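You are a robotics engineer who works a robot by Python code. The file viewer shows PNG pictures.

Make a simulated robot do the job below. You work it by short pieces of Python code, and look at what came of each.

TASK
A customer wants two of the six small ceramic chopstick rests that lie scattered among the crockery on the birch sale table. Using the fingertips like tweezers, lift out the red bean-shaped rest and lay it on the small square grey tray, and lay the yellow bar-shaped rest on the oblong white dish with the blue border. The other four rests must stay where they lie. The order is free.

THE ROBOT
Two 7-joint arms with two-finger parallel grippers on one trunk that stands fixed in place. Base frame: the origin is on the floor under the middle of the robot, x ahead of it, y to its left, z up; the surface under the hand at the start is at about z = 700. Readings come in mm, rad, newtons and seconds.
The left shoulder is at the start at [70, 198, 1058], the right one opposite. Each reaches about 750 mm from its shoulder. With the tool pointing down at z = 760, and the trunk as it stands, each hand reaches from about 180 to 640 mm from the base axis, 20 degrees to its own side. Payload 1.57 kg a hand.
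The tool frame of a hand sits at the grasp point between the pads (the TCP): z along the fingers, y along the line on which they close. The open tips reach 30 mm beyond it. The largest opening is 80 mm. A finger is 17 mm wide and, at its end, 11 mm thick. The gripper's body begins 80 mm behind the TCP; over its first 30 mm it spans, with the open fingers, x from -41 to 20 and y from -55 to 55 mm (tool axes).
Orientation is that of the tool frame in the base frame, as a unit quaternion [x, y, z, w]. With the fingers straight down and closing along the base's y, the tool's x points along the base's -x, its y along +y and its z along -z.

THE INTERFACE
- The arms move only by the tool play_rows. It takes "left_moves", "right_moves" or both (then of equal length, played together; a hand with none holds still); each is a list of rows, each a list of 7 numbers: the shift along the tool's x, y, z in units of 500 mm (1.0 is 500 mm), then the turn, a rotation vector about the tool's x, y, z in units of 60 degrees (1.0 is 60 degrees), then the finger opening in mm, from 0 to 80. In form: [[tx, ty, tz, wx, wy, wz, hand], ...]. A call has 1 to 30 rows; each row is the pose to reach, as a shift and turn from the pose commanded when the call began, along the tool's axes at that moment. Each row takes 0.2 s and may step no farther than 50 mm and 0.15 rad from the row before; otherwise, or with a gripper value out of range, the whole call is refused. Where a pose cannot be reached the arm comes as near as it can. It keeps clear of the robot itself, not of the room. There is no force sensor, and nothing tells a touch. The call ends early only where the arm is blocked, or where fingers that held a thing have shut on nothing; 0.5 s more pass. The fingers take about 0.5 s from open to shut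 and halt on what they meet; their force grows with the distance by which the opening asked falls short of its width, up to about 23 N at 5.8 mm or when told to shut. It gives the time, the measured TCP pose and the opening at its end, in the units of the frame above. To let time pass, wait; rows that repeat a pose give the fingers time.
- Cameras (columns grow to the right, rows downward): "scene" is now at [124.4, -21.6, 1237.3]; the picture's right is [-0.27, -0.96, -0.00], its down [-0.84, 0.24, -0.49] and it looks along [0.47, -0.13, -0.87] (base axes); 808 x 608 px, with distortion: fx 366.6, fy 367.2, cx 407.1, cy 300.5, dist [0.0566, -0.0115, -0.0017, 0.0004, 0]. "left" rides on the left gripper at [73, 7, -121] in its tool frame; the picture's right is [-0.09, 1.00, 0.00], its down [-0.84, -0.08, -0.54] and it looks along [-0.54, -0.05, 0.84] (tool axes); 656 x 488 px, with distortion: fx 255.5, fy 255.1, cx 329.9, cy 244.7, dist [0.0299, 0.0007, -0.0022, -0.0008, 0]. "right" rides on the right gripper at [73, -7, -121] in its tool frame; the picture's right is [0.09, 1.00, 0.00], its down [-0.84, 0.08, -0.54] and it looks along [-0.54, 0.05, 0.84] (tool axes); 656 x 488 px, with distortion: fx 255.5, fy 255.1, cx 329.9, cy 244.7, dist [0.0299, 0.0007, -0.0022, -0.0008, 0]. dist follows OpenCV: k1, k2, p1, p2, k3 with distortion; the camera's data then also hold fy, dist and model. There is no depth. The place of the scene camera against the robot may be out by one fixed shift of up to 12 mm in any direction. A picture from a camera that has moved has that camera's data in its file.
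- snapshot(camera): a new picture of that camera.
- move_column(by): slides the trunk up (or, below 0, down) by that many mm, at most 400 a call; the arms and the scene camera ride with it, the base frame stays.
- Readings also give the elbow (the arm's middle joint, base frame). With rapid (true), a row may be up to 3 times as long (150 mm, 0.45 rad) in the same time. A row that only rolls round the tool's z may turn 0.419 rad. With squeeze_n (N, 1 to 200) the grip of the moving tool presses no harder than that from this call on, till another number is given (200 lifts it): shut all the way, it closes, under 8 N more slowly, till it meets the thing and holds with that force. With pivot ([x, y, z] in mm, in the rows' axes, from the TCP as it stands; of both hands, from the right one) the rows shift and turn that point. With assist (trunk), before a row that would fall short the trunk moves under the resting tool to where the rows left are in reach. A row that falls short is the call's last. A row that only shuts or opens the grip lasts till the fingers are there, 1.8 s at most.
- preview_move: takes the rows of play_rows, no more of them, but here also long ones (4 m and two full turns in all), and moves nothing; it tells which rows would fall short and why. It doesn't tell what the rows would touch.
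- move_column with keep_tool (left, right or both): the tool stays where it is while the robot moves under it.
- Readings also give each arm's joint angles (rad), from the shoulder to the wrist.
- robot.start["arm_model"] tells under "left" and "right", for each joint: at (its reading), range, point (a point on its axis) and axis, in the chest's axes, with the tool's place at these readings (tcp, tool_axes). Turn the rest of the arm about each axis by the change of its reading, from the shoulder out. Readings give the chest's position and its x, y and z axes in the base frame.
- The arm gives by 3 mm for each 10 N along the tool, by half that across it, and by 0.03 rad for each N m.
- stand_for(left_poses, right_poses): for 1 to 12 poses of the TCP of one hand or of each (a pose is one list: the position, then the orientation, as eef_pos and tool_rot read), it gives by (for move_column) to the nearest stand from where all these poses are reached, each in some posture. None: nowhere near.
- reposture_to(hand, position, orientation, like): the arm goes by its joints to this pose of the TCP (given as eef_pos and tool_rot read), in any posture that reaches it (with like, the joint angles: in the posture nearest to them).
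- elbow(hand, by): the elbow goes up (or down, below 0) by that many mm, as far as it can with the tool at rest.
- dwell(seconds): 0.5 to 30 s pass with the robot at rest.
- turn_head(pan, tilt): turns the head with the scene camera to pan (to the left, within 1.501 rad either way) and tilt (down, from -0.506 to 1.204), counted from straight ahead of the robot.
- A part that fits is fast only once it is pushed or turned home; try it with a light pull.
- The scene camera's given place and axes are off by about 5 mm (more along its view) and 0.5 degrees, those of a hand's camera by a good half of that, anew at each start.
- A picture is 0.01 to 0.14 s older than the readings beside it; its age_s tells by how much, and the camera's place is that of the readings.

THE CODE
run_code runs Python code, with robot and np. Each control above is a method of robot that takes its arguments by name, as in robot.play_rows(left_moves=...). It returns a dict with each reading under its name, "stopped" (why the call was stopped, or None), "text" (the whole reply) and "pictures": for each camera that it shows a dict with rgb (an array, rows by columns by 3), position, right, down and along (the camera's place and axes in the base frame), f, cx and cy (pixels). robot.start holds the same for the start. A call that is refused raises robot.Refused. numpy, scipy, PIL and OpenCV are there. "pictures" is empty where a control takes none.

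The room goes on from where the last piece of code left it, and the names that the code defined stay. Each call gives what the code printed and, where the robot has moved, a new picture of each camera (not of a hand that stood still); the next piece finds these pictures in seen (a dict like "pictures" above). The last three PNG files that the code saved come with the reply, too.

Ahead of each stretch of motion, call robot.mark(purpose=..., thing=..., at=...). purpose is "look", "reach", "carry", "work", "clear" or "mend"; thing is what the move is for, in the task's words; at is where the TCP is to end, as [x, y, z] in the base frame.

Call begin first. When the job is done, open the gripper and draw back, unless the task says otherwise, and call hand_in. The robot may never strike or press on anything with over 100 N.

Request:
begin()

```text
The code runs in /workdir/runs/start0.
time: 0.0
left_eef_pos: [391.7, 10.8, 1002.6]
left_tool_rot: [0.0, 1.0, 0.0, -0.001]
left_finger_gap: 79.9
left_joint angles: [1.831, 0.401, -1.389, 1.484, -1.349, 1.868, -2.004]
left_elbow: [302.1, 269.2, 1126.9]
right_eef_pos: [433.7, -331.6, 931.3]
right_tool_rot: [0.0, 1.0, 0.0, -0.001]
right_finger_gap: 79.7
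right_joint angles: [1.248, 1.192, -0.869, 1.508, -1.724, 1.958, -2.899]
right_elbow: [180.0, -423.7, 1038.6]
trunk travel left (down, up): [-631.0, 309.0]
chest position: [2.2, -0.8, 1058.1]
chest axes: [[1.0, 0.0, -0.0027], [0.0, 1.0, 0.0011], [0.0027, -0.0011, 1.0]]
head pan, tilt: [-0.278, 1.054]
at 0 s; pictures: scene, right, left
```

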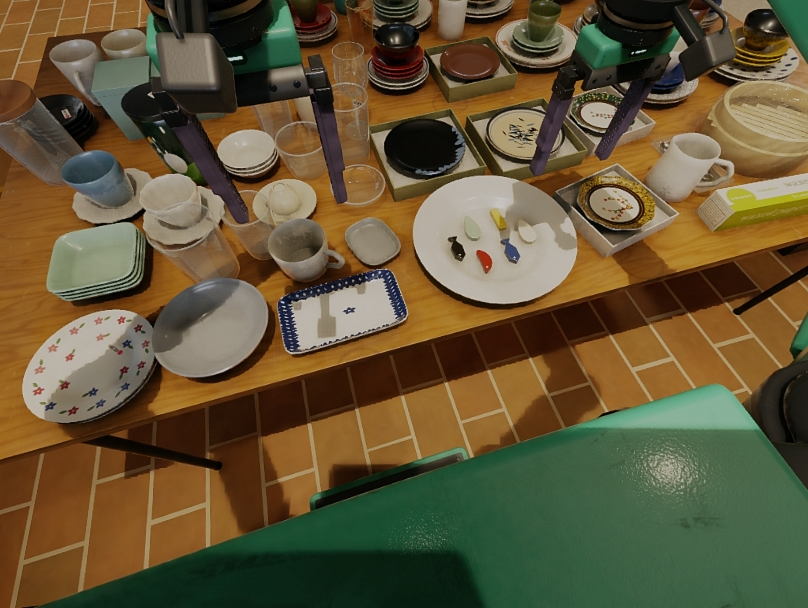

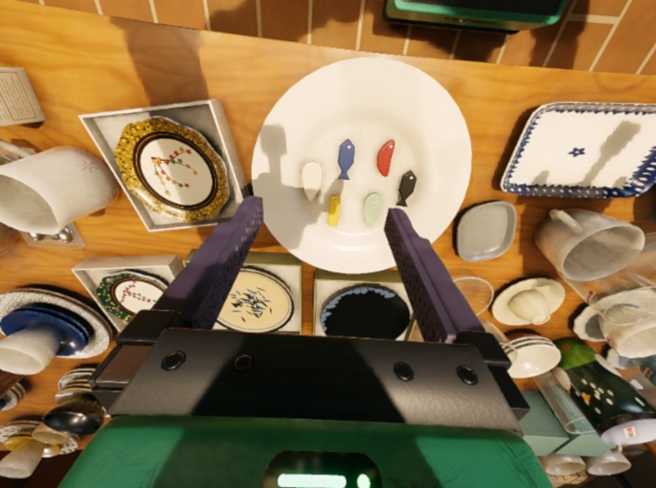

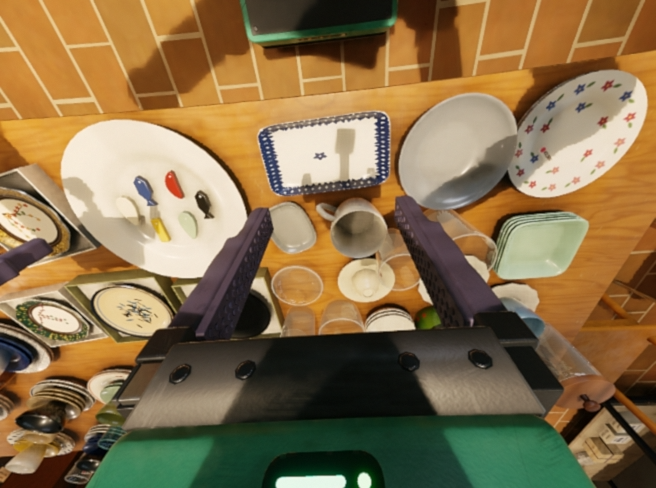

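```python
import cv2, json
from PIL import Image
S=robot.start
print(S.keys())
for k,p in S['pictures'].items():
    print(k,{a:(b if a!='rgb' else b.shape) for a,b in p.items()})
print(S['arm_model'])
def crop(p,box,s,name):
    im=Image.fromarray(np.asarray(p['rgb']).astype(np.uint8)).crop(box)
    im=im.resize((im.width*s,im.height*s),Image.BICUBIC); im.save(name)
P=S['pictures']
crop(P['scene'],(430,190,560,290),8,'a.png')
crop(P['right'],(285,125,435,240),7,'b.png')
crop(P['left'],(100,155,230,255),8,'c.png')
```

```text
dict_keys(['stopped', 'text', 'time', 'left_eef_pos', 'left_tool_rot', 'left_finger_gap', 'left_joint angles', 'left_elbow', 'right_eef_pos', 'right_tool_rot', 'right_finger_gap', 'right_joint angles', 'right_elbow', 'trunk travel left (down, up)', 'chest position', 'chest axes', 'head pan, tilt', 'pictures', 'arm_model'])
scene {'position': array([ 124.4,  -21.6, 1237.3]), 'right': array([-2.745e-01, -9.616e-01, -3.000e-04]), 'down': array([-0.8372,  0.2392, -0.4918]), 'along': array([ 0.4729, -0.1348, -0.8707]), 'f': 366.6, 'cx': 407.1, 'cy': 300.5, 'fy': 367.2, 'dist': array([ 0.0566, -0.0115, -0.0017,  0.0004,  0.    ]), 'model': 'radial', 'age_s': 0.031, 'rgb': (608, 808, 3)}
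right {'position': array([ 361.9, -336.7, 1051.7]), 'right': array([-9.090e-02,  9.958e-01, -3.000e-04]), 'down': array([0.838 , 0.0766, 0.5402]), 'along': array([ 0.538 ,  0.0489, -0.8415]), 'f': 255.5, 'cx': 329.9, 'cy': 244.7, 'fy': 255.1, 'dist': array([ 0.0299,  0.0007, -0.0022, -0.0008,  0.    ]), 'model': 'radial', 'age_s': 0.048, 'rgb': (488, 656, 3)}
left {'position': array([ 317. ,   16.8, 1122.3]), 'right': array([0.0913, 0.9959, 0.0018]), 'down': array([ 0.8369, -0.0776,  0.5419]), 'along': array([ 0.5397, -0.0479, -0.8405]), 'f': 255.5, 'cx': 329.9, 'cy': 244.7, 'fy': 255.1, 'dist': array([ 0.0299,  0.0007, -0.0022, -0.0008,  0.    ]), 'model': 'radial', 'age_s': 0.05, 'rgb': (488, 656, 3)}
{'left': {'at': [1.8312, 0.40143, -1.38911, 1.48388, -1.34879, 1.86715, -2.00381], 'range': [[-1.15192, 2.96706], [-0.40143, 2.56563], [-2.56563, 2.56563], [0.03491, 2.51327], [-2.86234, 2.86234], [-2.00713, 2.00713], [-3.00197, 3.00197]], 'point': [[67.2, 134.7, 0.3], [67.2, 199.5, 0.3], [133.8, 228.8, 18.2], [298.2, 272.0, 67.6], [358.5, 205.9, 100.5], [384.0, 13.5, 157.5], [384.3, 13.4, 102.5]], 'axis': [[0.0, -1.0, 0.0011], [-0.2601, 0.001, 0.9656], [-0.8888, -0.391, -0.239], [0.324, -0.1673, -0.9311], [-0.4, 0.8677, -0.2951], [0.9076, 0.4198, 0.0039], [-0.0049, 0.0013, 1.0]], 'slides': [False, False, False, False, False, False, False], 'tcp': [385.0, 13.2, -52.5], 'tool_axes': [[-1.0, -0.0002, -0.0049], [-0.0002, 1.0, -0.0013], [0.0049, -0.0013, -1.0]]}, 'right': {'at': [1.24808, 1.19258, -0.86935, 1.50779, -1.72473, 1.95791, -2.89864], 'range': [[-1.15192, 2.96706], [-0.40143, 2.56563], [-2.56563, 2.56563], [0.03491, 2.51327], [-2.86234, 2.86234], [-2.00713, 2.00713], [-3.00197, 3.00197]], 'point': [[67.2, -132.4, 0.6], [67.2, -197.2, 0.7], [93.4, -266.9, -7.9], [179.1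, -421.6, -17.3], [269.2, -427.5, 13.6], [429.3, -328.4, 87.4], [429.5, -328.5, 32.4]], 'axis': [[0.0, -1.0, 0.0011], [-0.3146, -0.001, -0.9492], [0.3505, -0.9294, -0.1152], [-0.329, -0.2373, 0.914], [0.8972, 0.2235, 0.3809], [-0.2408, 0.9706, -0.0024], [0.0041, -0.0014, -1.0]], 'slides': [False, False, False, False, False, False, False], 'tcp': [430.2, -328.7, -122.6], 'tool_axes': [[-1.0, -0.0001, -0.0041], [-0.0001, 1.0, -0.0014], [0.0041, -0.0014, -1.0]]}}
at 0 s; pictures: a.png, b.png, c.png
```

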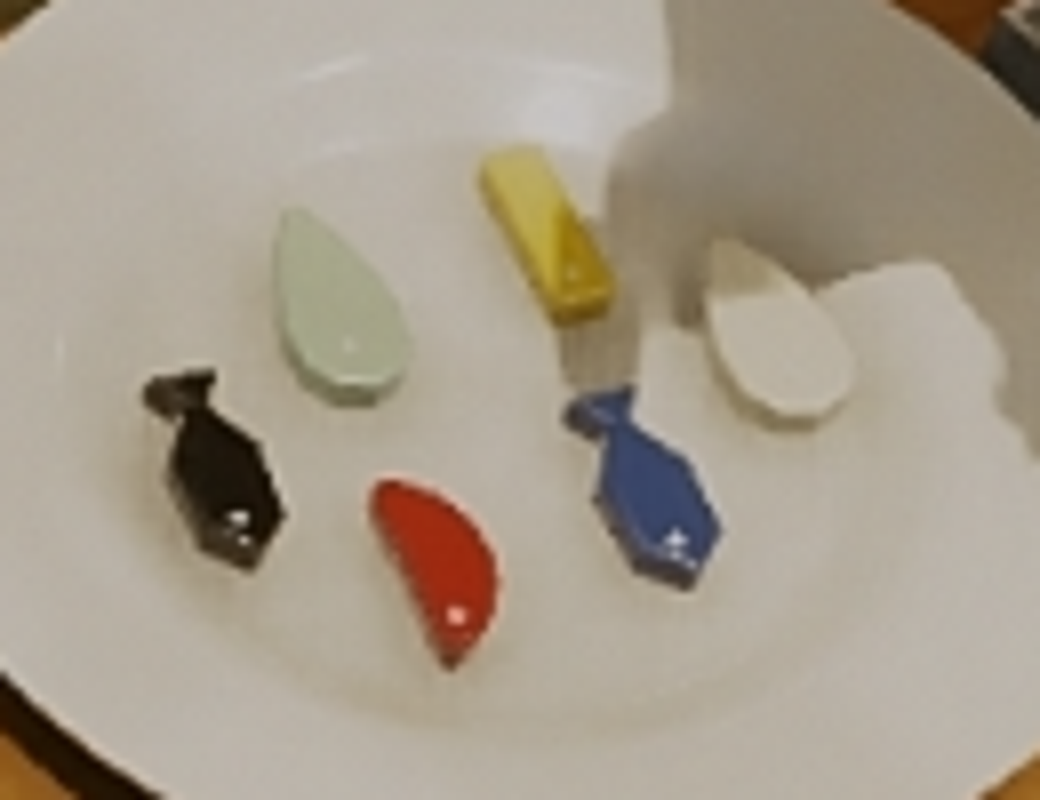

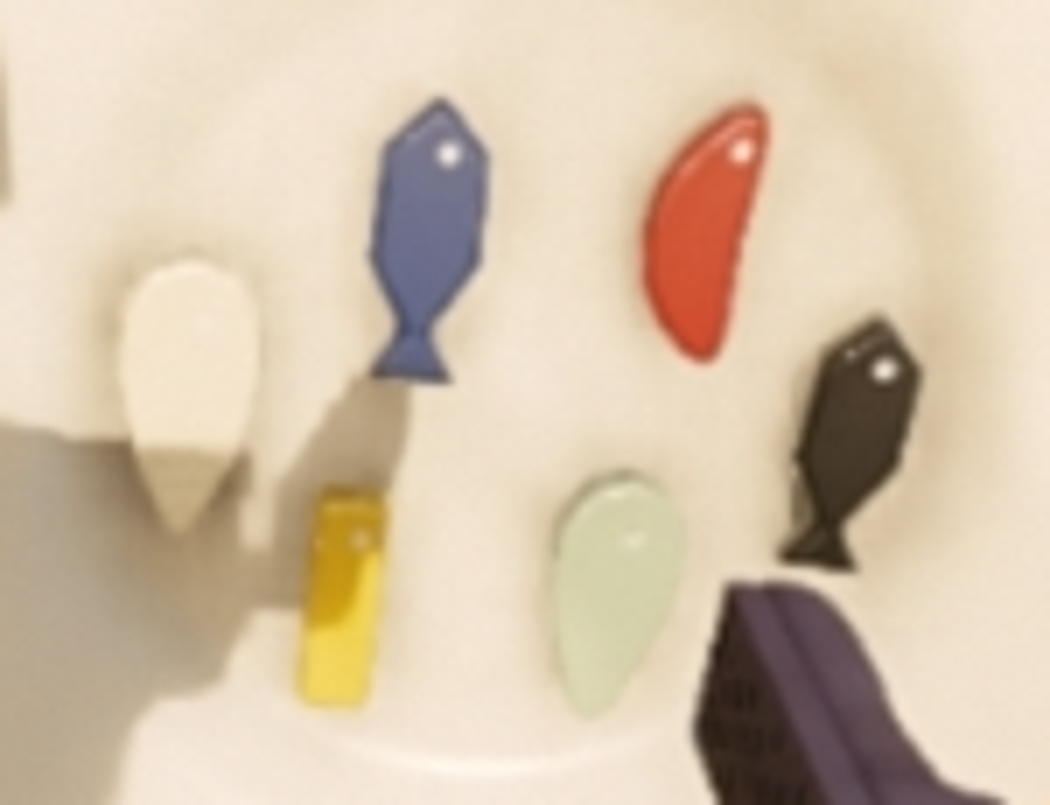

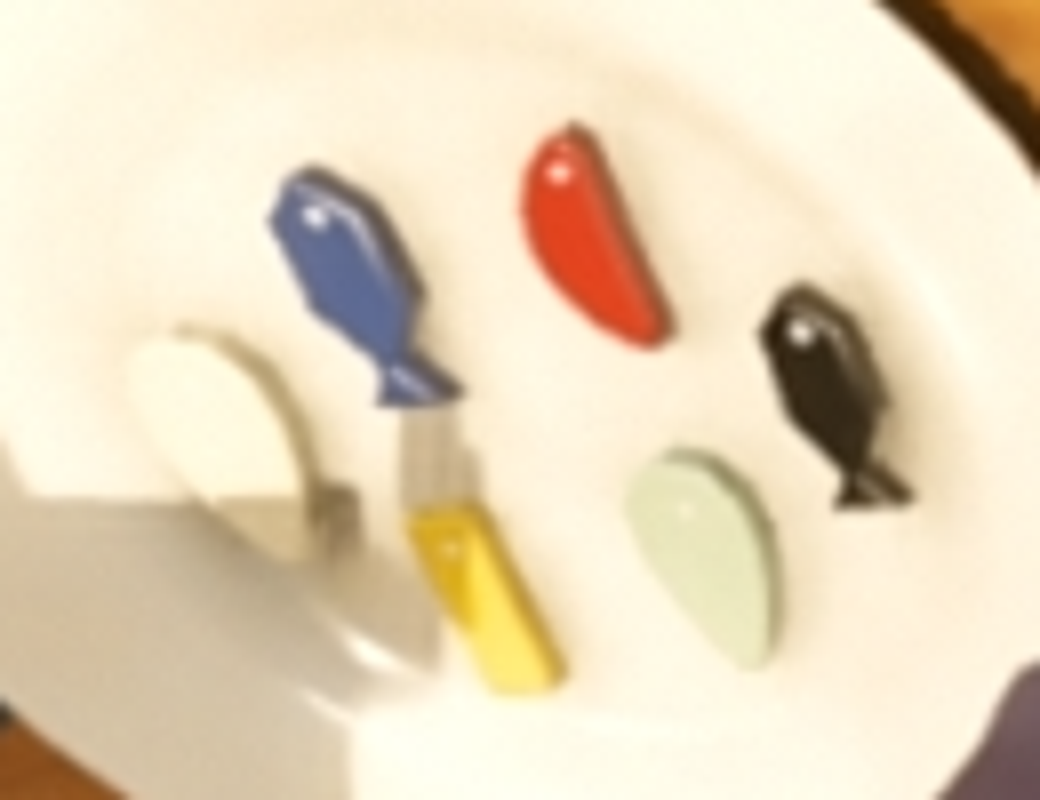

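```python
from scipy.spatial.transform import Rotation as Rot
def KD(p):
    return np.array([[p['f'],0,p['cx']],[0,p.get('fy',p['f']),p['cy']],[0,0,1.]]),np.array(p['dist'],float)
def RM(p):
    M=np.array([p['right'],p['down'],p['along']],float).T
    u,s,vt=np.linalg.svd(M); return u@vt
def ray(p,uv):
    K,D=KD(p)
    x=cv2.undistortPoints(np.array([[uv]],float),K,D)[0,0]
    d=RM(p)@np.array([x[0],x[1],1.]); return np.array(p['position'],float),d/np.linalg.norm(d)
def onz(p,uv,z):
    o,d=ray(p,uv); return o+d*(z-o[2])/d[2]
def proj(p,X):
    K,D=KD(p); X=np.atleast_2d(np.array(X,float))
    c=(X-p['position'])@RM(p)
    return cv2.projectPoints(c,np.zeros(3),np.zeros(3),K,D)[0][:,0]
def tri(obs):
    A=np.zeros((3,3));b=np.zeros(3)
    for p,uv in obs:
        o,d=ray(p,uv); M=np.eye(3)-np.outer(d,d);A+=M;b+=M@o
    X=np.linalg.solve(A,b)
    return X,[np.round(proj(p,X)[0]-uv,1) for p,uv in obs]
def un(box,s,xy): return np.array([box[0]+(xy[0]+.5)/s-.5,box[1]+(xy[1]+.5)/s-.5])
sc=lambda *xy:un((430,190),8,xy); ri=lambda *xy:un((285,125),7,xy); le=lambda *xy:un((100,155),8,xy)
F={'reddot':(sc(457,615),ri(741,151),le(559,171)),
'bluedot':(sc(676,540),ri(449,153),le(317,214)),
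'blackdot':(sc(238,519),ri(884,369),le(801,331)),
'yeldot':(sc(572,272),ri(360,540),le(453,547)),
'greendot':(sc(349,345),ri(634,540),le(685,508)),
}
np.set_printoptions(precision=1,suppress=True)
for k,(a,b,c) in F.items():
    print(k,tri([(P['scene'],a),(P['right'],b),(P['left'],c)]), tri([(P['right'],b),(P['left'],c)]),tri([(P['scene'],a),(P['right'],b)])[0])
crop(P['scene'],(260,195,430,365),6,'a.png')
crop(P['right'],(440,85,656,290),5,'b.png')
crop(P['left'],(240,95,410,265),6,'c.png')
```

```text
reddot (array([ 428.3, -252.3,  714.3]), [array([1.3, 3.4]), array([1.5, 3.1]), array([-1. ,  1.8])]) (array([ 426.6, -253.4,  708.2]), [array([-0. ,  0.5]), array([-0.2, -0.4])]) [ 428.5 -253.1  717.8]
bluedot (array([ 433.1, -304.4,  714.5]), [array([1.1, 3.5]), array([1.7, 3.1]), array([-1.4,  1.9])]) (array([ 431.7, -306.2,  707.2]), [array([-0. ,  0.5]), array([-0.2, -0.3])]) [ 432.8 -304.8  719.7]
blackdot (array([ 464.8, -216.3,  714.6]), [array([1.5, 3.3]), array([1.4, 2.9]), array([-0.5,  1.6])]) (array([ 463.3, -217.4,  709.5]), [array([-0.1,  0.5]), array([-0.1, -0.4])]) [ 465.5 -217.   716.4]
yeldot (array([ 508.9, -312.7,  713.8]), [array([1.2, 3.6]), array([1.4, 2.7]), array([-0.9,  1.9])]) (array([ 508.2, -314.6,  707.2]), [array([-0. ,  0.2]), array([-0. , -0.2])]) [ 508.5 -312.9  717.9]
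greendot (array([ 503.7, -257.2,  713.9]), [array([1.6, 3.4]), array([1.4, 2.6]), array([-0.3,  1.8])]) (array([ 502.4, -258.7,  708.7]), [array([-0. ,  0.2]), array([-0. , -0.2])]) [ 504.6 -257.6  715.4]
at 0 s; pictures: a.png, b.png, c.png
```

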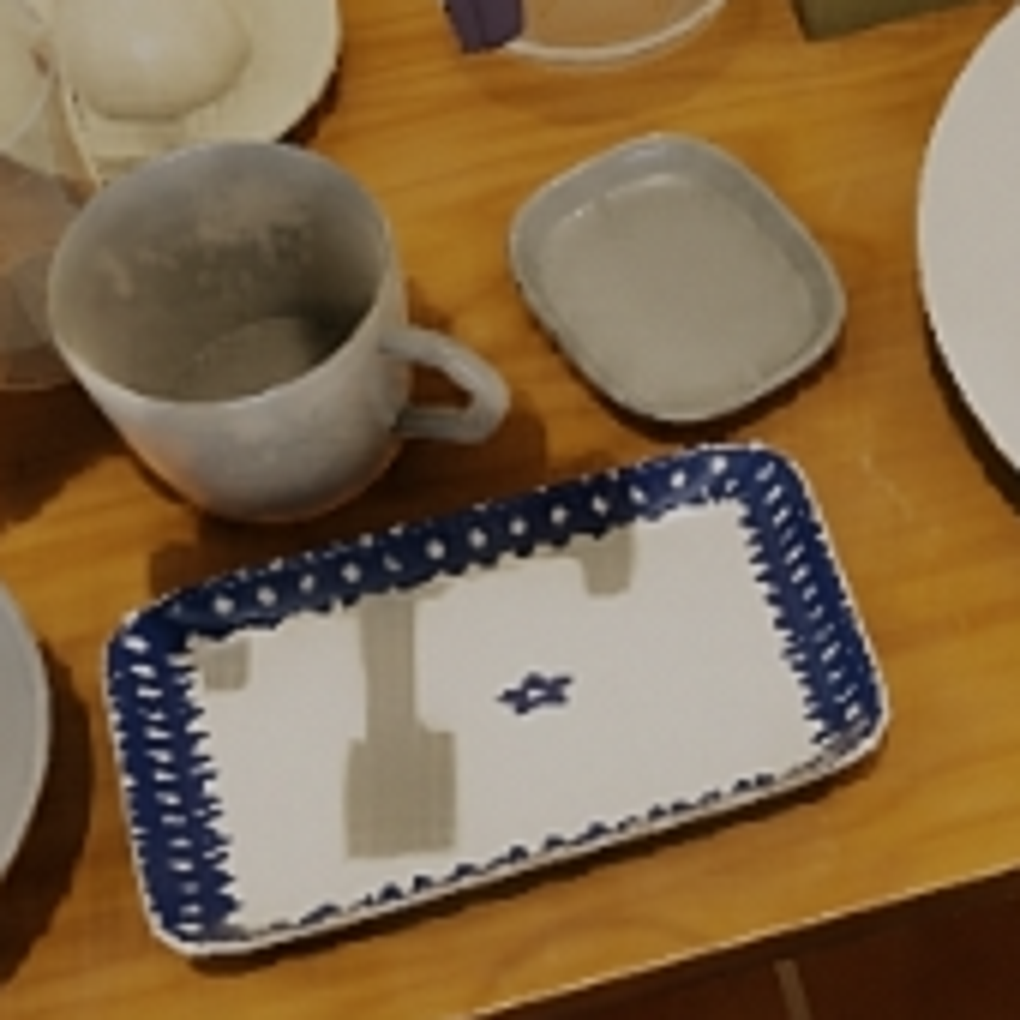

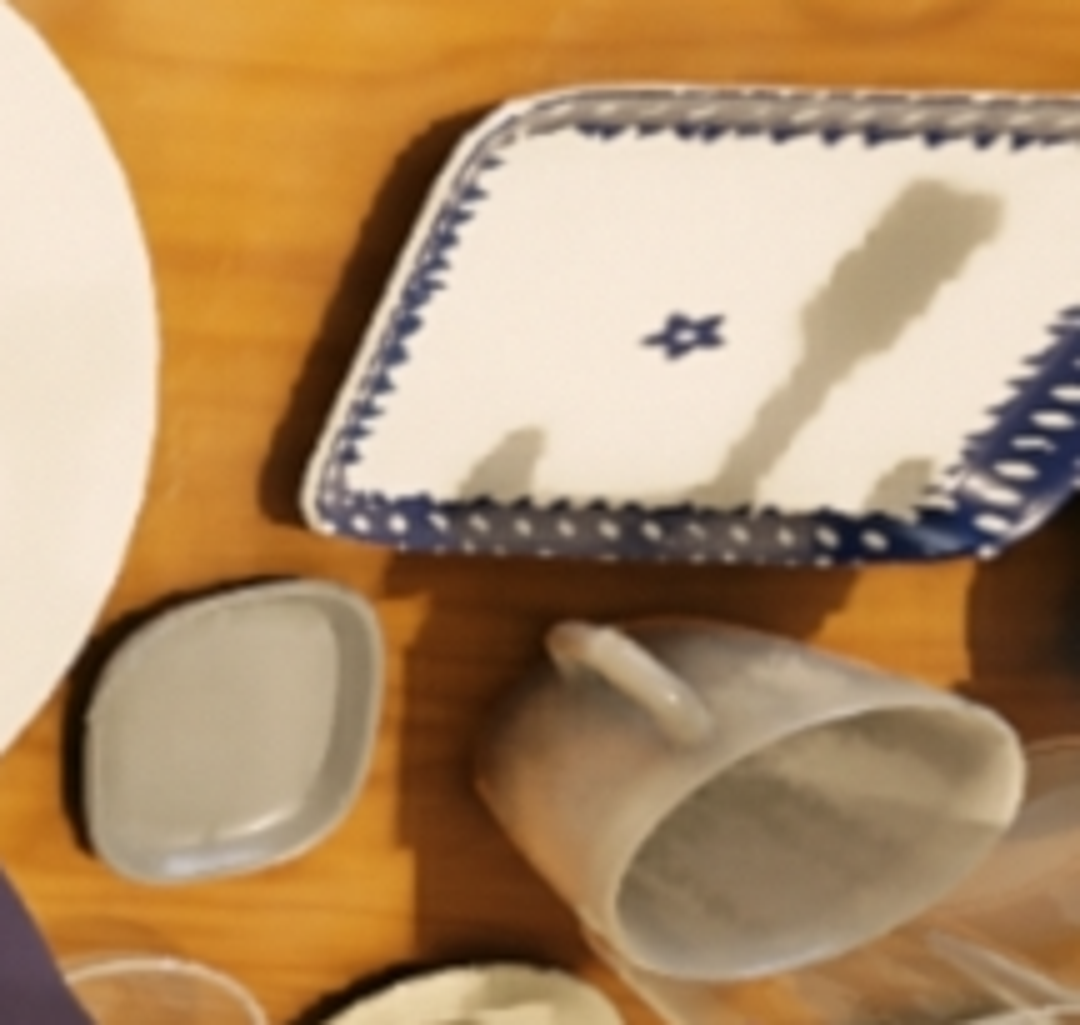

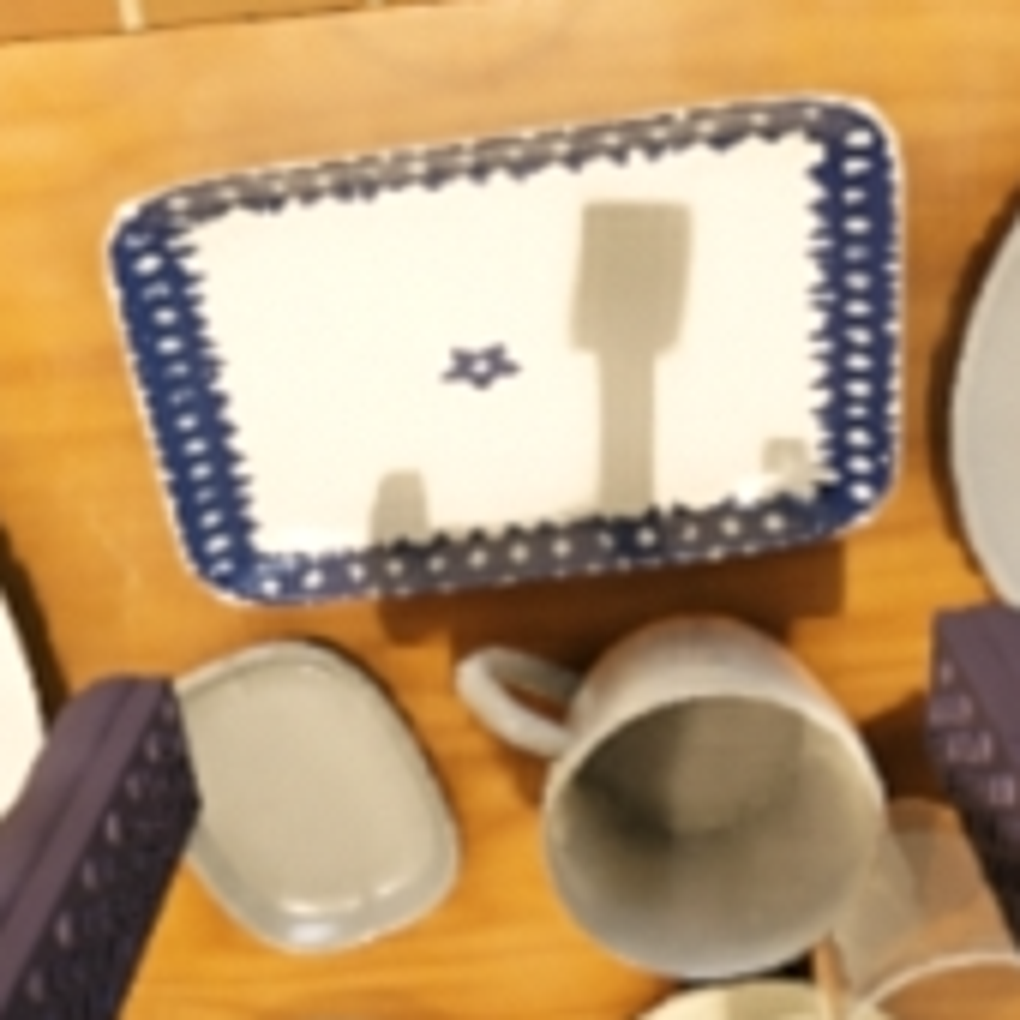

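```python
def ortho(p,x0,x1,y0,y1,z,s):
    # rows: x decreasing (far at top); cols: y decreasing (left at left)
    xs=x1-np.arange(int((x1-x0)*s))/s; ys=y1-np.arange(int((y1-y0)*s))/s
    Y,X=np.meshgrid(ys,xs)
    W=np.stack([X.ravel(),Y.ravel(),np.full(X.size,z)],1)
    c=(W-p['position'])@RM(p); x=c[:,0]/c[:,2]; y=c[:,1]/c[:,2]
    k1,k2,p1,p2,k3=p['dist']; r2=x*x+y*y; g=1+k1*r2+k2*r2*r2
    xd=x*g+2*p1*x*y+p2*(r2+2*x*x); yd=y*g+p1*(r2+2*y*y)+2*p2*x*y
    u=(xd*p['f']+p['cx']).reshape(X.shape).astype(np.float32); v=(yd*p['fy']+p['cy']).reshape(X.shape).astype(np.float32)
    return cv2.remap(np.asarray(p['rgb']).astype(np.uint8),u,v,cv2.INTER_CUBIC)
def grid(im,x0,x1,y0,y1,s,step):
    im=im.copy(); ov=im.copy()
    for x in np.arange(np.ceil(x0/step)*step,x1,step):
        r=int(round((x1-x)*s)); cv2.line(ov,(0,r),(im.shape[1],r),(0,160,255),1)
    for y in np.arange(np.ceil(y0/step)*step,y1,step):
        c=int(round((y1-y)*s)); cv2.line(ov,(c,0),(c,im.shape[0]),(0,160,255),1)
    im=cv2.addWeighted(im,.6,ov,.4,0)
    for x in np.arange(np.ceil(x0/step)*step,x1,step):
        cv2.putText(im,str(int(x)),(2,int((x1-x)*s)-2),0,.4,(0,0,255),1)
    for y in np.arange(np.ceil(y0/step)*step,y1,step):
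        cv2.putText(im,str(int(y)),(int((y1-y)*s)+2,12),0,.4,(0,0,255),1)
    return im
B=(300,700,-450,150)
for n,k in (('a','right'),('b','left')):
    Image.fromarray(grid(ortho(P[k],*B,705,2),*B,2,50)).save(n+'.png')
crop(P['right'],(225,180,445,270),6,'c.png')
sc2=lambda *xy:un((260,195),6,xy); ri2=lambda *xy:un((440,85),5,xy); le2=lambda *xy:un((240,95),6,xy)
F['star']=(sc2(536,693),ri2(686,335),le2(481,367))
print(tri([(P['right'],F['star'][1]),(P['left'],F['star'][2])]))
def pose(r,h): return np.array(r[h+'_eef_pos'],float),Rot.from_quat(r[h+'_tool_rot']).as_matrix()
for h in ('right','left'):
    t,R=pose(S,h)
    print(h,R.T@(P[h]['position']-t)); print(np.round(R.T@RM(P[h]),4).tolist())
    for y in (-40,40):
        for x in (-8.5,8.5):
            uv=proj(P[h],t+R@[x,y,30])[0]; print(x,y,uv,(uv-[225,180]+.5)*6-.5)
print(S['right_tool_rot'],S['left_tool_rot'])
```

```text
(array([417.3,  -8.2, 697.6]), [array([-0.3,  1. ]), array([-0.1, -0.8])])
right [  72.    -5.1 -120.3]
[[0.0909, -0.8369, -0.5397], [0.9959, 0.0766, 0.0489], [0.0004, -0.5419, 0.8404]]
-8.5 -40 [265.8 219.2] [247.4 238. ]
8.5 -40 [264.5 194.8] [239.6  91.2]
-8.5 40 [385.9 229. ] [968.1 296.4]
8.5 40 [391.6 205.7] [1002.   156.7]
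left [  74.9    6.  -119.6]
[[-0.0912, -0.8358, -0.5414], [0.9958, -0.0776, -0.0479], [-0.002, -0.5435, 0.8394]]
-8.5 -40 [272.9 232.9] [289.9 319.8]
8.5 -40 [267.2 210. ] [255.6 182.4]
-8.5 40 [392.2 223.2] [1005.9  261.8]
8.5 40 [393.4 199.2] [1012.9  117.7]
[0.0, 1.0, 0.0, -0.001] [0.0, 1.0, 0.0, -0.001]
at 0 s; pictures: a.png, b.png, c.png
```

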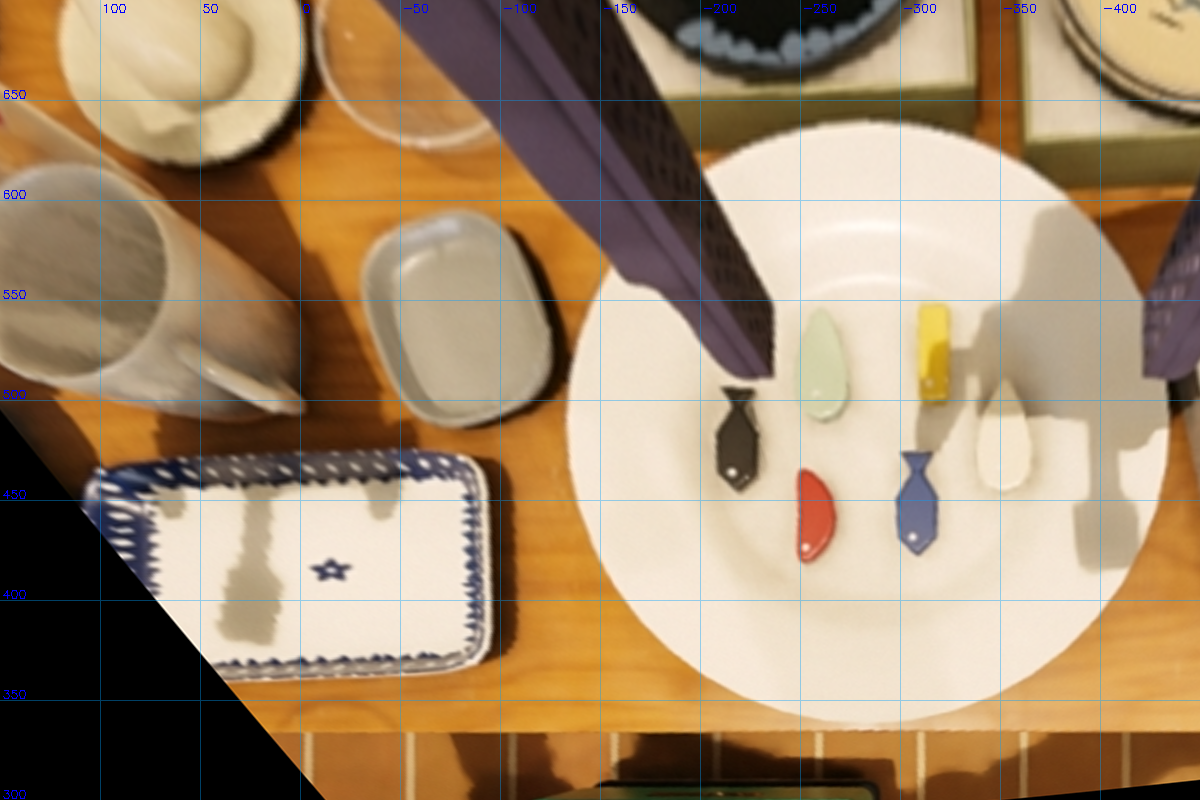

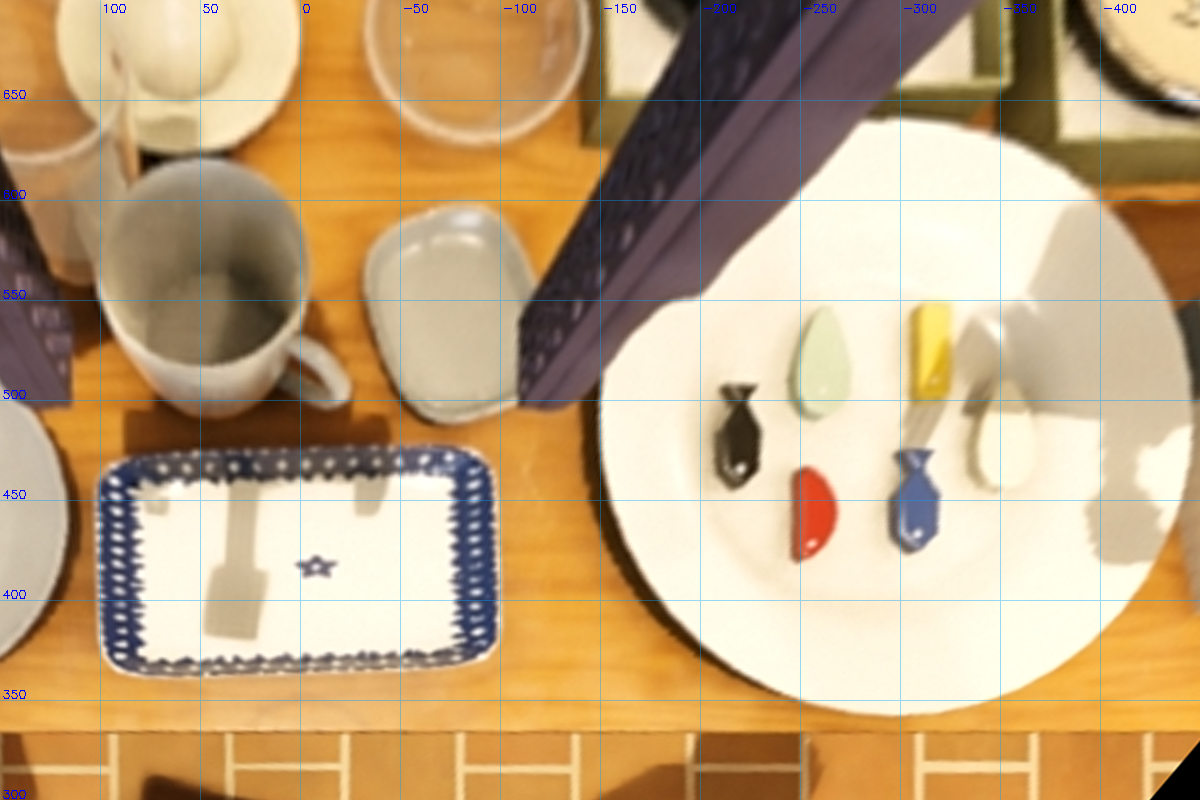

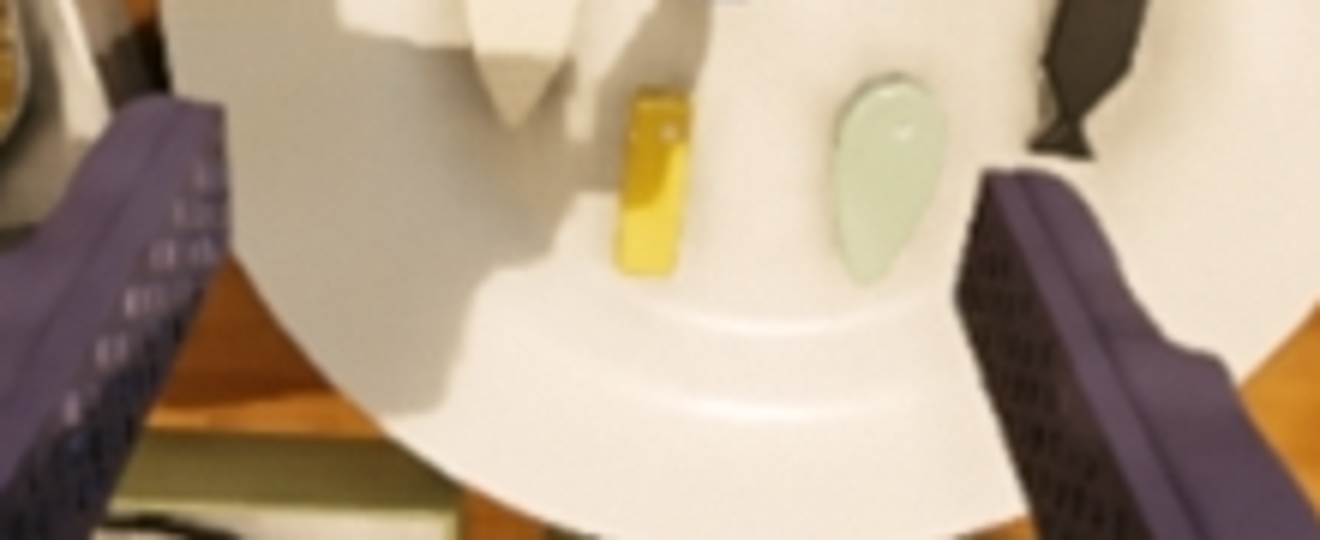

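```python
R0=np.diag([-1.,1,-1])
cmd={h:dict(p=np.array(S[h+'_eef_pos'],float),R=R0.copy(),g=80.) for h in ('left','right')}
def Ryaw(deg): return Rot.from_euler('z',deg,degrees=True).as_matrix()@R0
def ease(n):
    t=np.arange(1,n+1)/n; return t*t*(3-2*t)
def rows_of(h,ps,Rs,gs):
    c=cmd[h]; out=[]
    for p,R,g in zip(ps,Rs,gs):
        out.append(list(map(float,[*(c['R'].T@(p-c['p'])/500),*(Rot.from_matrix(c['R'].T@R).as_rotvec()/np.radians(60)),g])))
    return out
def line(h,p,n,R=None,g=None):
    c=cmd[h]; p=np.array(p,float); R=c['R'] if R is None else R; g=c['g'] if g is None else g
    rv=Rot.from_matrix(c['R'].T@R).as_rotvec(); s=ease(n)
    return [c['p']+(p-c['p'])*a for a in s],[c['R']@Rot.from_rotvec(rv*a).as_matrix() for a in s],[c['g']+(g-c['g'])*a for a in s]
log=[]
def play(paths,**kw):
    r=robot.play_rows(**{h+'_moves':rows_of(h,*v) for h,v in paths.items()},**kw)
    for h,v in paths.items():
        cmd[h]=dict(p=v[0][-1].copy(),R=v[1][-1].copy(),g=v[2][-1])
        print(h,'cmd',cmd[h]['p'],'got',r[h+'_eef_pos'],r[h+'_tool_rot'],'gap',r[h+'_finger_gap'],'q',r[h+'_joint angles'],'elbow',r[h+'_elbow'])
    print('t',r['time'],'stopped',r['stopped'],'chest',r['chest position'],list(r['pictures']))
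    log.append(r); return r
T=[441,-258,790]
pa=line('right',T,8,g=36)
print(robot.preview_move(right_moves=rows_of('right',*pa))['text'])
W=[[441,-258,790],[441,-258,732],[441,-258,790],[541,-78,790],[541,-78,730],[541,-78,790],[523,-316,790],[523,-316,732],[523,-316,790],[417,-20,790],[417,-20,730]]
print(robot.preview_move(right_moves=rows_of('right',[np.array(w,float) for w in W],[R0]*len(W),[36]*len(W)))['text'])
```

```text
every row is in reach
right hand would fall short: row 7, 8, 10, 11 (row 7: joint 7 at its end (1 is at the shoulder); short by 5.0 mm and 0.0 rad; another posture of the arm reaches the last pose; with assist the robot looks for a place from which the rows are in reach)
at 0 s; pictures: scene
```

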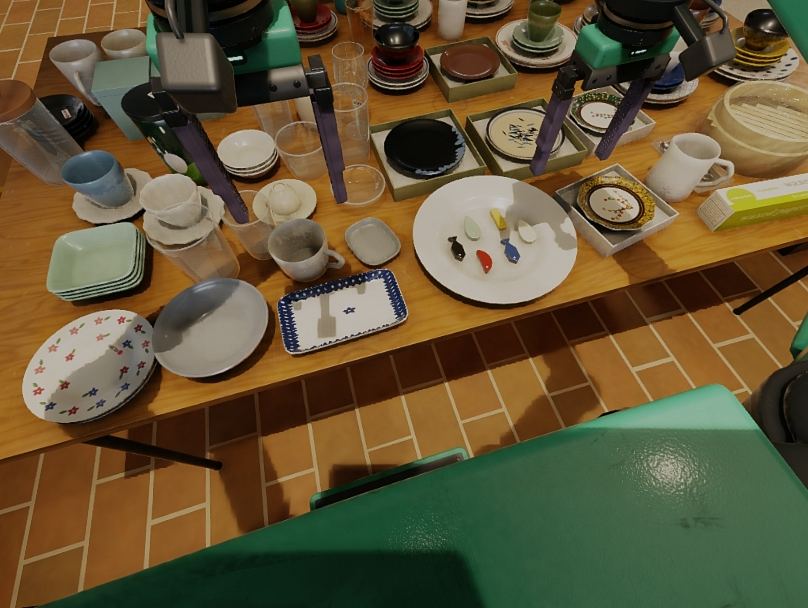

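```python
from scipy.optimize import least_squares
AM=S['arm_model']; CH=np.array(S['chest position']); CA=np.array(S['chest axes']).T
def fk(h,q,dz=0):
    m=AM[h]; R=np.eye(3); t=np.zeros(3); pts=[]
    for i in range(7):
        a=np.array(m['axis'][i]);a/=np.linalg.norm(a); p=np.array(m['point'][i])
        pts.append(R@p+t)
        Ri=Rot.from_rotvec(a*(q[i]-m['at'][i])).as_matrix()
        t=R@(p-Ri@p)+t; R=R@Ri
    c=CH+[0,0,dz]
    return c+CA@(R@np.array(m['tcp'])+t),CA@R@np.array(m['tool_axes']).T,[c+CA@p for p in pts]
def ik(h,p,R,q0,ez=None,dz=0,lim=True):
    rg=np.array(AM[h]['range'])
    if not lim: rg=rg.copy(); rg[6]=[-5,5]
    def f(q):
        t,Q,pts=fk(h,q,dz)
        return np.r_[t-p,300*Rot.from_matrix(R.T@Q).as_rotvec(),(q-q0)*(1 if ez is None else .1),[] if ez is None else [.1*(pts[3][2]-dz-ez)]]
    s=least_squares(f,np.clip(q0,rg[:,0]+1e-3,rg[:,1]-1e-3),bounds=(rg[:,0],rg[:,1]))
    return s.x,np.linalg.norm(s.fun[:6]),fk(h,s.x,dz)[2][3]
q0=np.array(S['right_joint angles'])
np.set_printoptions(precision=2,suppress=True,linewidth=200)
for dz in (0,-60,60):
  for nm,w in (('red',[441,-258,732]),('tray',[541,-78,730]),('yel',[523,-316,732]),('yelup',[523,-316,790]),('dish',[417,-20,730])):
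    for ez in (960,1000,1040,1080,1120):
        q,e,el=ik('right',np.array(w,float),R0,q0,ez,dz,False); print(dz,nm,ez,q,round(e,1),el)
for w in W[6:]:
    print(w,robot.preview_move(right_moves=rows_of('right',*line('right',w,10,g=36)))['text'])
```

```text
0 red 960 [ 0.77  0.99 -0.87  1.53 -1.97  1.55 -2.75] 0.0 [ 189.59 -395.68  960.  ]
0 red 1000 [ 1.11  1.07 -1.34  1.51 -1.78  1.39 -2.7 ] 0.0 [ 201.01 -404.08  999.99]
0 red 1040 [ 1.5   1.06 -1.86  1.51 -1.59  1.22 -2.68] 0.0 [ 213.81 -402.95 1039.98]
0 red 1080 [ 1.83  0.96 -2.32  1.51 -1.37  1.05 -2.7 ] 0.0 [ 228.04 -391.81 1079.97]
0 red 1120 [ 1.97  0.87 -2.57  1.52 -1.21  0.93 -2.74] 0.1 [ 237.55 -379.11 1104.44]
0 tray 960 [ 1.1   0.23 -0.99  0.8  -2.21  1.56 -2.7 ] 0.0 [ 298.31 -231.52  960.  ]
0 tray 1000 [ 1.33  0.27 -1.56  0.76 -1.7   1.37 -2.64] 0.0 [ 310.63 -237.95  999.99]
0 tray 1040 [ 1.56  0.22 -2.14  0.78 -1.15  1.17 -2.66] 0.0 [ 318.17 -229.19 1039.97]
0 tray 1080 [ 1.71  0.11 -2.57  0.84 -0.7   1.03 -2.75] 0.1 [ 320.16 -211.58 1069.78]
0 tray 1120 [ 1.71  0.12 -2.57  0.84 -0.7   1.02 -2.75] 0.7 [ 320.1  -212.03 1070.51]
0 yel 960 [ 0.94  0.76 -0.79  0.95 -2.11  1.56 -3.12] 0.0 [ 238.77 -355.6   960.01]
0 yel 1000 [ 1.22  0.84 -1.38  0.93 -1.71  1.38 -3.07] 0.0 [ 246.67 -366.42  999.99]
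0 yel 1040 [ 1.53  0.82 -2.    0.93 -1.31  1.19 -3.08] 0.0 [ 257.54 -363.72 1039.97]
0 yel 1080 [ 1.78  0.7  -2.57  0.97 -0.86  1.01 -3.16] 0.0 [ 270.65 -347.44 1077.44]
0 yel 1120 [ 1.78  0.7  -2.57  0.98 -0.87  1.01 -3.16] 0.4 [ 270.45 -347.67 1077.74]
0 yelup 960 [ 0.93  0.73 -0.54  1.06 -2.26  1.77 -3.13] 0.0 [ 240.29 -353.96  960.01]
0 yelup 1000 [ 1.17  0.86 -1.06  1.02 -1.89  1.6  -3.05] 0.0 [ 241.42 -371.78 1000.  ]
0 yelup 1040 [ 1.48  0.9  -1.63  1.01 -1.55  1.43 -3.03] 0.0 [ 245.54 -376.42 1039.98]
0 yelup 1080 [ 1.78  0.84 -2.2   1.02 -1.19  1.25 -3.06] 0.0 [ 252.35 -369.06 1079.97]
0 yelup 1120 [ 1.94  0.74 -2.57  1.05 -0.91  1.13 -3.12] 0.1 [ 258.75 -355.93 1107.37]
0 dish 960 [ 1.12  0.42 -1.36  1.45 -1.98  1.54 -2.15] 0.0 [ 287.38 -275.49  960.  ]
0 dish 1000 [ 1.33  0.42 -1.64  1.43 -1.77  1.38 -2.1 ] 0.0 [ 301.3  -275.52  999.99]
0 dish 1040 [ 1.53  0.38 -1.92  1.43 -1.56  1.21 -2.09] 0.0 [ 310.51 -266.74 1039.99]
0 dish 1080 [ 1.72  0.29 -2.19  1.44 -1.32  1.03 -2.11] 0.0 [ 314.69 -248.6  1079.98]
0 dish 1120 [ 1.91  0.15 -2.47  1.47 -1.    0.84 -2.21] 0.0 [ 312.27 -218.4  1119.97]
-60 red 960 [ 0.75  0.97 -0.66  1.6  -2.    1.76 -2.75] 0.0 [ 191.7  -394.39  900.01]
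-60 red 1000 [ 1.04  1.08 -1.07  1.59 -1.81  1.6  -2.7 ] 0.0 [ 195.96 -407.23  940.  ]
-60 red 1040 [ 1.43  1.12 -1.58  1.58 -1.63  1.44 -2.68] 0.0 [ 201.51 -411.09  979.99]
-60 red 1080 [ 1.82  1.08 -2.08  1.58 -1.45  1.28 -2.68] 0.0 [ 208.31 -406.41 1019.98]
-60 red 1120 [ 2.11  0.95 -2.5   1.59 -1.25  1.11 -2.72] 0.0 [ 216.45 -392.37 1059.97]
-60 tray 960 [ 1.08  0.2  -0.72  0.93 -2.41  1.78 -2.72] 0.0 [ 298.6  -229.47  900.01]
-60 tray 1000 [ 1.29  0.3  -1.21  0.88 -1.95  1.61 -2.62] 0.0 [ 308.93 -247.12  940.  ]
-60 tray 1040 [ 1.51  0.32 -1.69  0.86 -1.52  1.43 -2.6 ] 0.0 [ 314.75 -249.59  979.98]
-60 tray 1080 [ 1.72  0.25 -2.19  0.89 -1.07  1.24 -2.64] 0.0 [ 316.52 -238.75 1019.97]
-60 tray 1120 [ 1.87  0.14 -2.57  0.94 -0.67  1.1  -2.74] 0.1 [ 314.39 -219.14 1050.61]
-60 yel 960 [ 0.93  0.73 -0.53  1.06 -2.27  1.78 -3.14] 0.0 [ 240.52 -353.7   900.01]
-60 yel 1000 [ 1.17  0.86 -1.05  1.02 -1.9   1.61 -3.05] 0.0 [ 241.42 -371.78  940.  ]
-60 yel 1040 [ 1.47  0.9  -1.62  1.01 -1.56  1.44 -3.03] 0.0 [ 245.31 -376.65  979.98]
-60 yel 1080 [ 1.78  0.84 -2.19  1.03 -1.2   1.26 -3.06] 0.0 [ 251.88 -369.55 1019.97]
-60 yel 1120 [ 1.95  0.74 -2.57  1.06 -0.91  1.13 -3.12] 0.1 [ 258.36 -356.12 1048.29]
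-60 yelup 960 [ 0.95  0.63 -0.27  1.12 -2.49  2.01 -3.21] 0.0 [ 252.87 -338.96  900.02]
-60 yelup 1000 [ 1.14  0.81 -0.76  1.06 -2.07  1.83 -3.08] 0.0 [ 246.48 -366.63  940.01]
-60 yelup 1040 [ 1.42  0.91 -1.3   1.04 -1.73  1.66 -3.03] 0.0 [ 243.72 -378.21  979.99]
-60 yelup 1080 [ 1.74  0.9  -1.87  1.04 -1.4   1.48 -3.03] 0.0 [ 243.63 -377.93 1019.98]
-60 yelup 1120 [ 2.02  0.81 -2.4   1.07 -1.05  1.31 -3.08] 0.0 [ 246.24 -365.72 1059.97]
-60 dish 960 [ 1.1   0.41 -1.15  1.53 -2.02  1.75 -2.16] 0.0 [ 288.05 -273.58  900.  ]
-60 dish 1000 [ 1.3   0.45 -1.41  1.51 -1.81  1.59 -2.1 ] 0.0 [ 299.19 -281.59  939.99]
-60 dish 1040 [ 1.51  0.45 -1.68  1.51 -1.62  1.43 -2.08] 0.0 [ 305.88 -281.29  979.99]
-60 dish 1080 [ 1.7   0.41 -1.93  1.51 -1.42  1.27 -2.09] 0.0 [ 308.34 -273.08 1019.99]
-60 dish 1120 [ 1.89  0.32 -2.19  1.52 -1.2   1.1  -2.13] 0.0 [ 306.1  -256.1  1059.98]
60 red 960 [ 0.85  0.97 -1.14  1.4  -1.93  1.33 -2.76] 0.0 [ 198.32 -390.1  1020.  ]
60 red 1000 [ 1.21  1.   -1.65  1.39 -1.7   1.16 -2.71] 0.0 [ 217.08 -392.89 1059.99]
60 red 1040 [ 1.55  0.93 -2.17  1.39 -1.46  0.97 -2.71] 0.0 [ 237.5  -384.02 1099.97]
60 red 1080 [ 1.78  0.79 -2.57  1.4  -1.18  0.79 -2.77] 0.0 [ 256.95 -364.57 1135.01]
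60 red 1120 [ 1.78  0.79 -2.57  1.4  -1.18  0.79 -2.77] 0.3 [ 256.87 -364.64 1135.16]
60 tray 960 [ 1.14  0.16 -1.28  0.57 -1.99  1.33 -2.75] 0.0 [ 300.27 -212.73 1019.99]
60 tray 1000 [ 1.4   0.12 -2.18  0.58 -1.11  1.09 -2.75] 0.0 [ 313.75 -206.62 1059.95]
60 tray 1040 [ 1.51  0.06 -2.57  0.64 -0.7   0.99 -2.81] 0.4 [ 317.73 -197.85 1079.25]
60 tray 1080 [ 1.51  0.06 -2.57  0.65 -0.71  0.98 -2.8 ] 1.0 [ 317.91 -198.61 1080.45]
60 tray 1120 [ 1.52  0.07 -2.57  0.66 -0.71  0.98 -2.8 ] 1.7 [ 318.08 -199.33 1081.59]
60 yel 960 [ 1.01  0.72 -1.1   0.77 -1.91  1.33 -3.15] 0.0 [ 248.22 -344.78 1020.  ]
60 yel 1000 [ 1.32  0.74 -1.85  0.76 -1.37  1.12 -3.14] 0.0 [ 263.34 -346.91 1059.97]
60 yel 1040 [ 1.59  0.63 -2.57  0.83 -0.77  0.92 -3.23] 0.0 [ 281.05 -332.16 1098.28]
60 yel 1080 [ 1.59  0.63 -2.57  0.83 -0.77  0.92 -3.23] 0.5 [ 280.84 -332.57 1098.82]
60 yel 1120 [ 1.59  0.63 -2.57  0.83 -0.77  0.92 -3.23] 0.9 [ 280.63 -332.96 1099.35]
60 yelup 960 [ 0.95  0.76 -0.8   0.95 -2.1   1.55 -3.12] 0.0 [ 238.9  -355.46 1020.01]
60 yelup 1000 [ 1.23  0.84 -1.39  0.92 -1.71  1.37 -3.07] 0.0 [ 247.03 -366.04 1059.99]
60 yelup 1040 [ 1.54  0.82 -2.02  0.93 -1.29  1.19 -3.08] 0.0 [ 258.15 -363.03 1099.97]
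60 yelup 1080 [ 1.77  0.7  -2.57  0.97 -0.86  1.01 -3.16] 0.0 [ 271.04 -347.05 1136.3 ]
60 yelup 1120 [ 1.78  0.7  -2.57  0.97 -0.86  1.01 -3.16] 0.4 [ 270.84 -347.29 1136.61]
60 dish 960 [ 1.15  0.38 -1.58  1.32 -1.91  1.32 -2.16] 0.0 [ 290.79 -265.1  1019.99]
60 dish 1000 [ 1.37  0.34 -1.89  1.31 -1.67  1.15 -2.12] 0.0 [ 306.92 -256.05 1059.99]
60 dish 1040 [ 1.56  0.24 -2.21  1.31 -1.39  0.96 -2.13] 0.0 [ 317.2  -236.14 1099.98]
60 dish 1080 [ 1.75  0.08 -2.53  1.34 -1.02  0.74 -2.22] 0.0 [ 319.82 -202.39 1139.97]
60 dish 1120 [ 1.77  0.06 -2.57  1.34 -0.97  0.72 -2.24] 0.4 [ 319.45 -198.06 1144.31]
[523, -316, 790] right hand would fall short: row 10 (row 10: joint 7 at its end (1 is at the shoulder); short by 4.0 mm and 0.0 rad; another posture of the arm reaches the last pose; with assist the robot looks for a place from which the rows are in reach)
[523, -316, 732] right hand would fall short: row 9, 10 (row 9: joint 7 at its end (1 is at the shoulder); short by 17.0 mm and 0.0 rad; another posture of the arm reaches the last pose; with assist the robot looks for a place from which the rows are in reach)
[523, -316, 790] right hand would fall short: row 10 (row 10: joint 7 at its end (1 is at the shoulder); short by 4.0 mm and 0.0 rad; another posture of the arm reaches the last pose; with assist the robot looks for a place from which the rows are in reach)
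[417, -20, 790] right hand would fall short: row 8, 9, 10 (row 8: the arm would meet the other arm; short by 23.0 mm and 0.0 rad; the last pose is in reach with the trunk moved by 100.0 mm; with assist the robot looks for a place from which the rows are in reach)
[417, -20, 730] right hand would fall short: row 8, 9, 10 (row 8: the arm would meet the other arm; short by 18.0 mm and 0.0 rad; another posture of the arm reaches the last pose; with assist the robot looks for a place from which the rows are in reach)
at 0 s; pictures: scene
```

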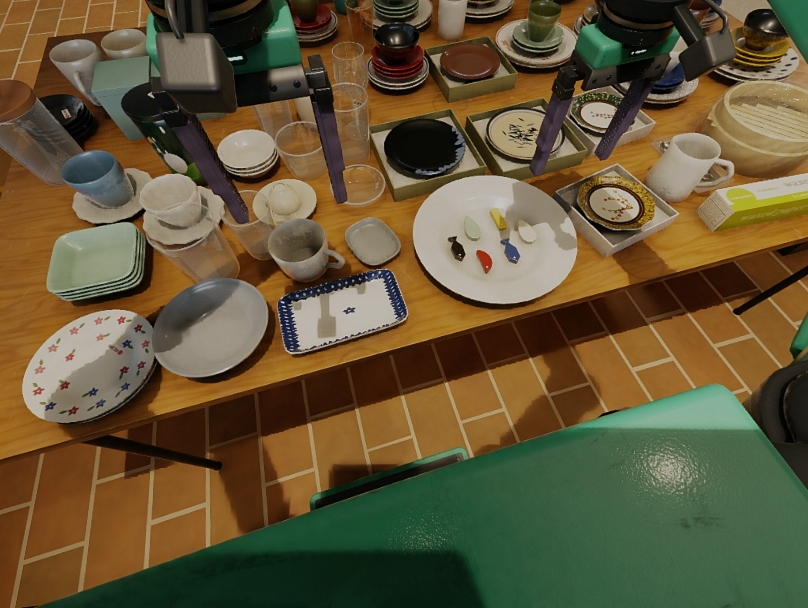

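```python
def Rty(tilt,yaw=0): return Rot.from_euler('z',yaw,degrees=True).as_matrix()@Rot.from_euler('y',-tilt,degrees=True).as_matrix()@R0
print(Rty(10)[:,2])
for tilt in (6,8,10,12,15):
  for yaw in (0,-2):
    q,e,el=ik('right',np.array([519,-316,732.]),Rty(tilt,yaw),q0,1010,0,False)
    print(tilt,yaw,q,robot.preview_move(right_moves=rows_of('right',*line('right',[519,-316,730],10,R=Rty(tilt,yaw),g=36)))['text'][:110])
```

```text
[ 0.17  0.   -0.98]
6 0 [ 1.26  0.96 -1.49  1.11 -1.67  1.23 -2.99] every row is in reach
6 -2 [ 1.26  0.96 -1.49  1.11 -1.67  1.24 -2.95] every row is in reach
8 0 [ 1.25  0.99 -1.48  1.16 -1.69  1.2  -2.97] every row is in reach
8 -2 [ 1.25  0.99 -1.48  1.16 -1.69  1.2  -2.93] every row is in reach
10 0 [ 1.24  1.02 -1.47  1.2  -1.7   1.16 -2.95] every row is in reach
10 -2 [ 1.24  1.02 -1.47  1.2  -1.71  1.17 -2.9 ] every row is in reach
12 0 [ 1.22  1.04 -1.46  1.24 -1.72  1.13 -2.93] every row is in reach
12 -2 [ 1.22  1.04 -1.46  1.24 -1.73  1.13 -2.88] every row is in reach
15 0 [ 1.2   1.08 -1.45  1.3  -1.75  1.07 -2.9 ] every row is in reach
15 -2 [ 1.2   1.08 -1.44  1.3  -1.76  1.08 -2.85] every row is in reach
at 0 s; pictures: scene
```

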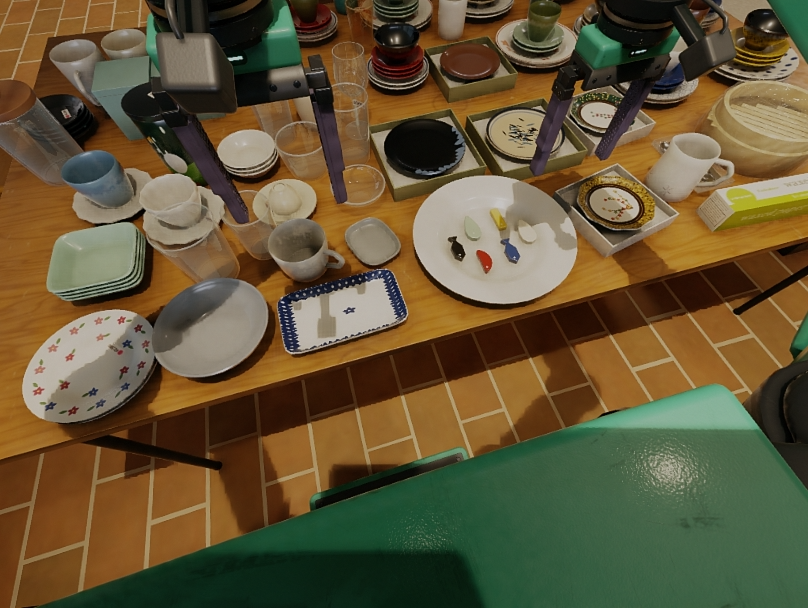

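```python
robot.mark(purpose='reach',thing='red bean-shaped rest',at=[441,-258,730])
r1=play({'right':line('right',[441,-258,780],8,g=36)})
p1=r1['pictures']['right']
print({a:b for a,b in p1.items() if a!='rgb'})
crop(p1,(190,70,470,330),4,'a.png')
```

```text
right cmd [ 441. -258.  780.] got [441.2, -257.1, 782.0] [0.001, 1.0, 0.001, -0.001] gap 35.4 q [0.976, 1.073, -1.005, 1.599, -1.84, 1.604, -2.698] elbow [193.9, -405.5, 992.1]
t 2.9 stopped None chest [2.3, -0.6, 1058.1] []
Traceback (most recent call last):
  File "code7", line 4, in <module>
    p1=r1['pictures']['right']
       ~~~~~~~~~~~~~~^^^^^^^^^
KeyError: 'right'
at 3 s; pictures: scene, right
```

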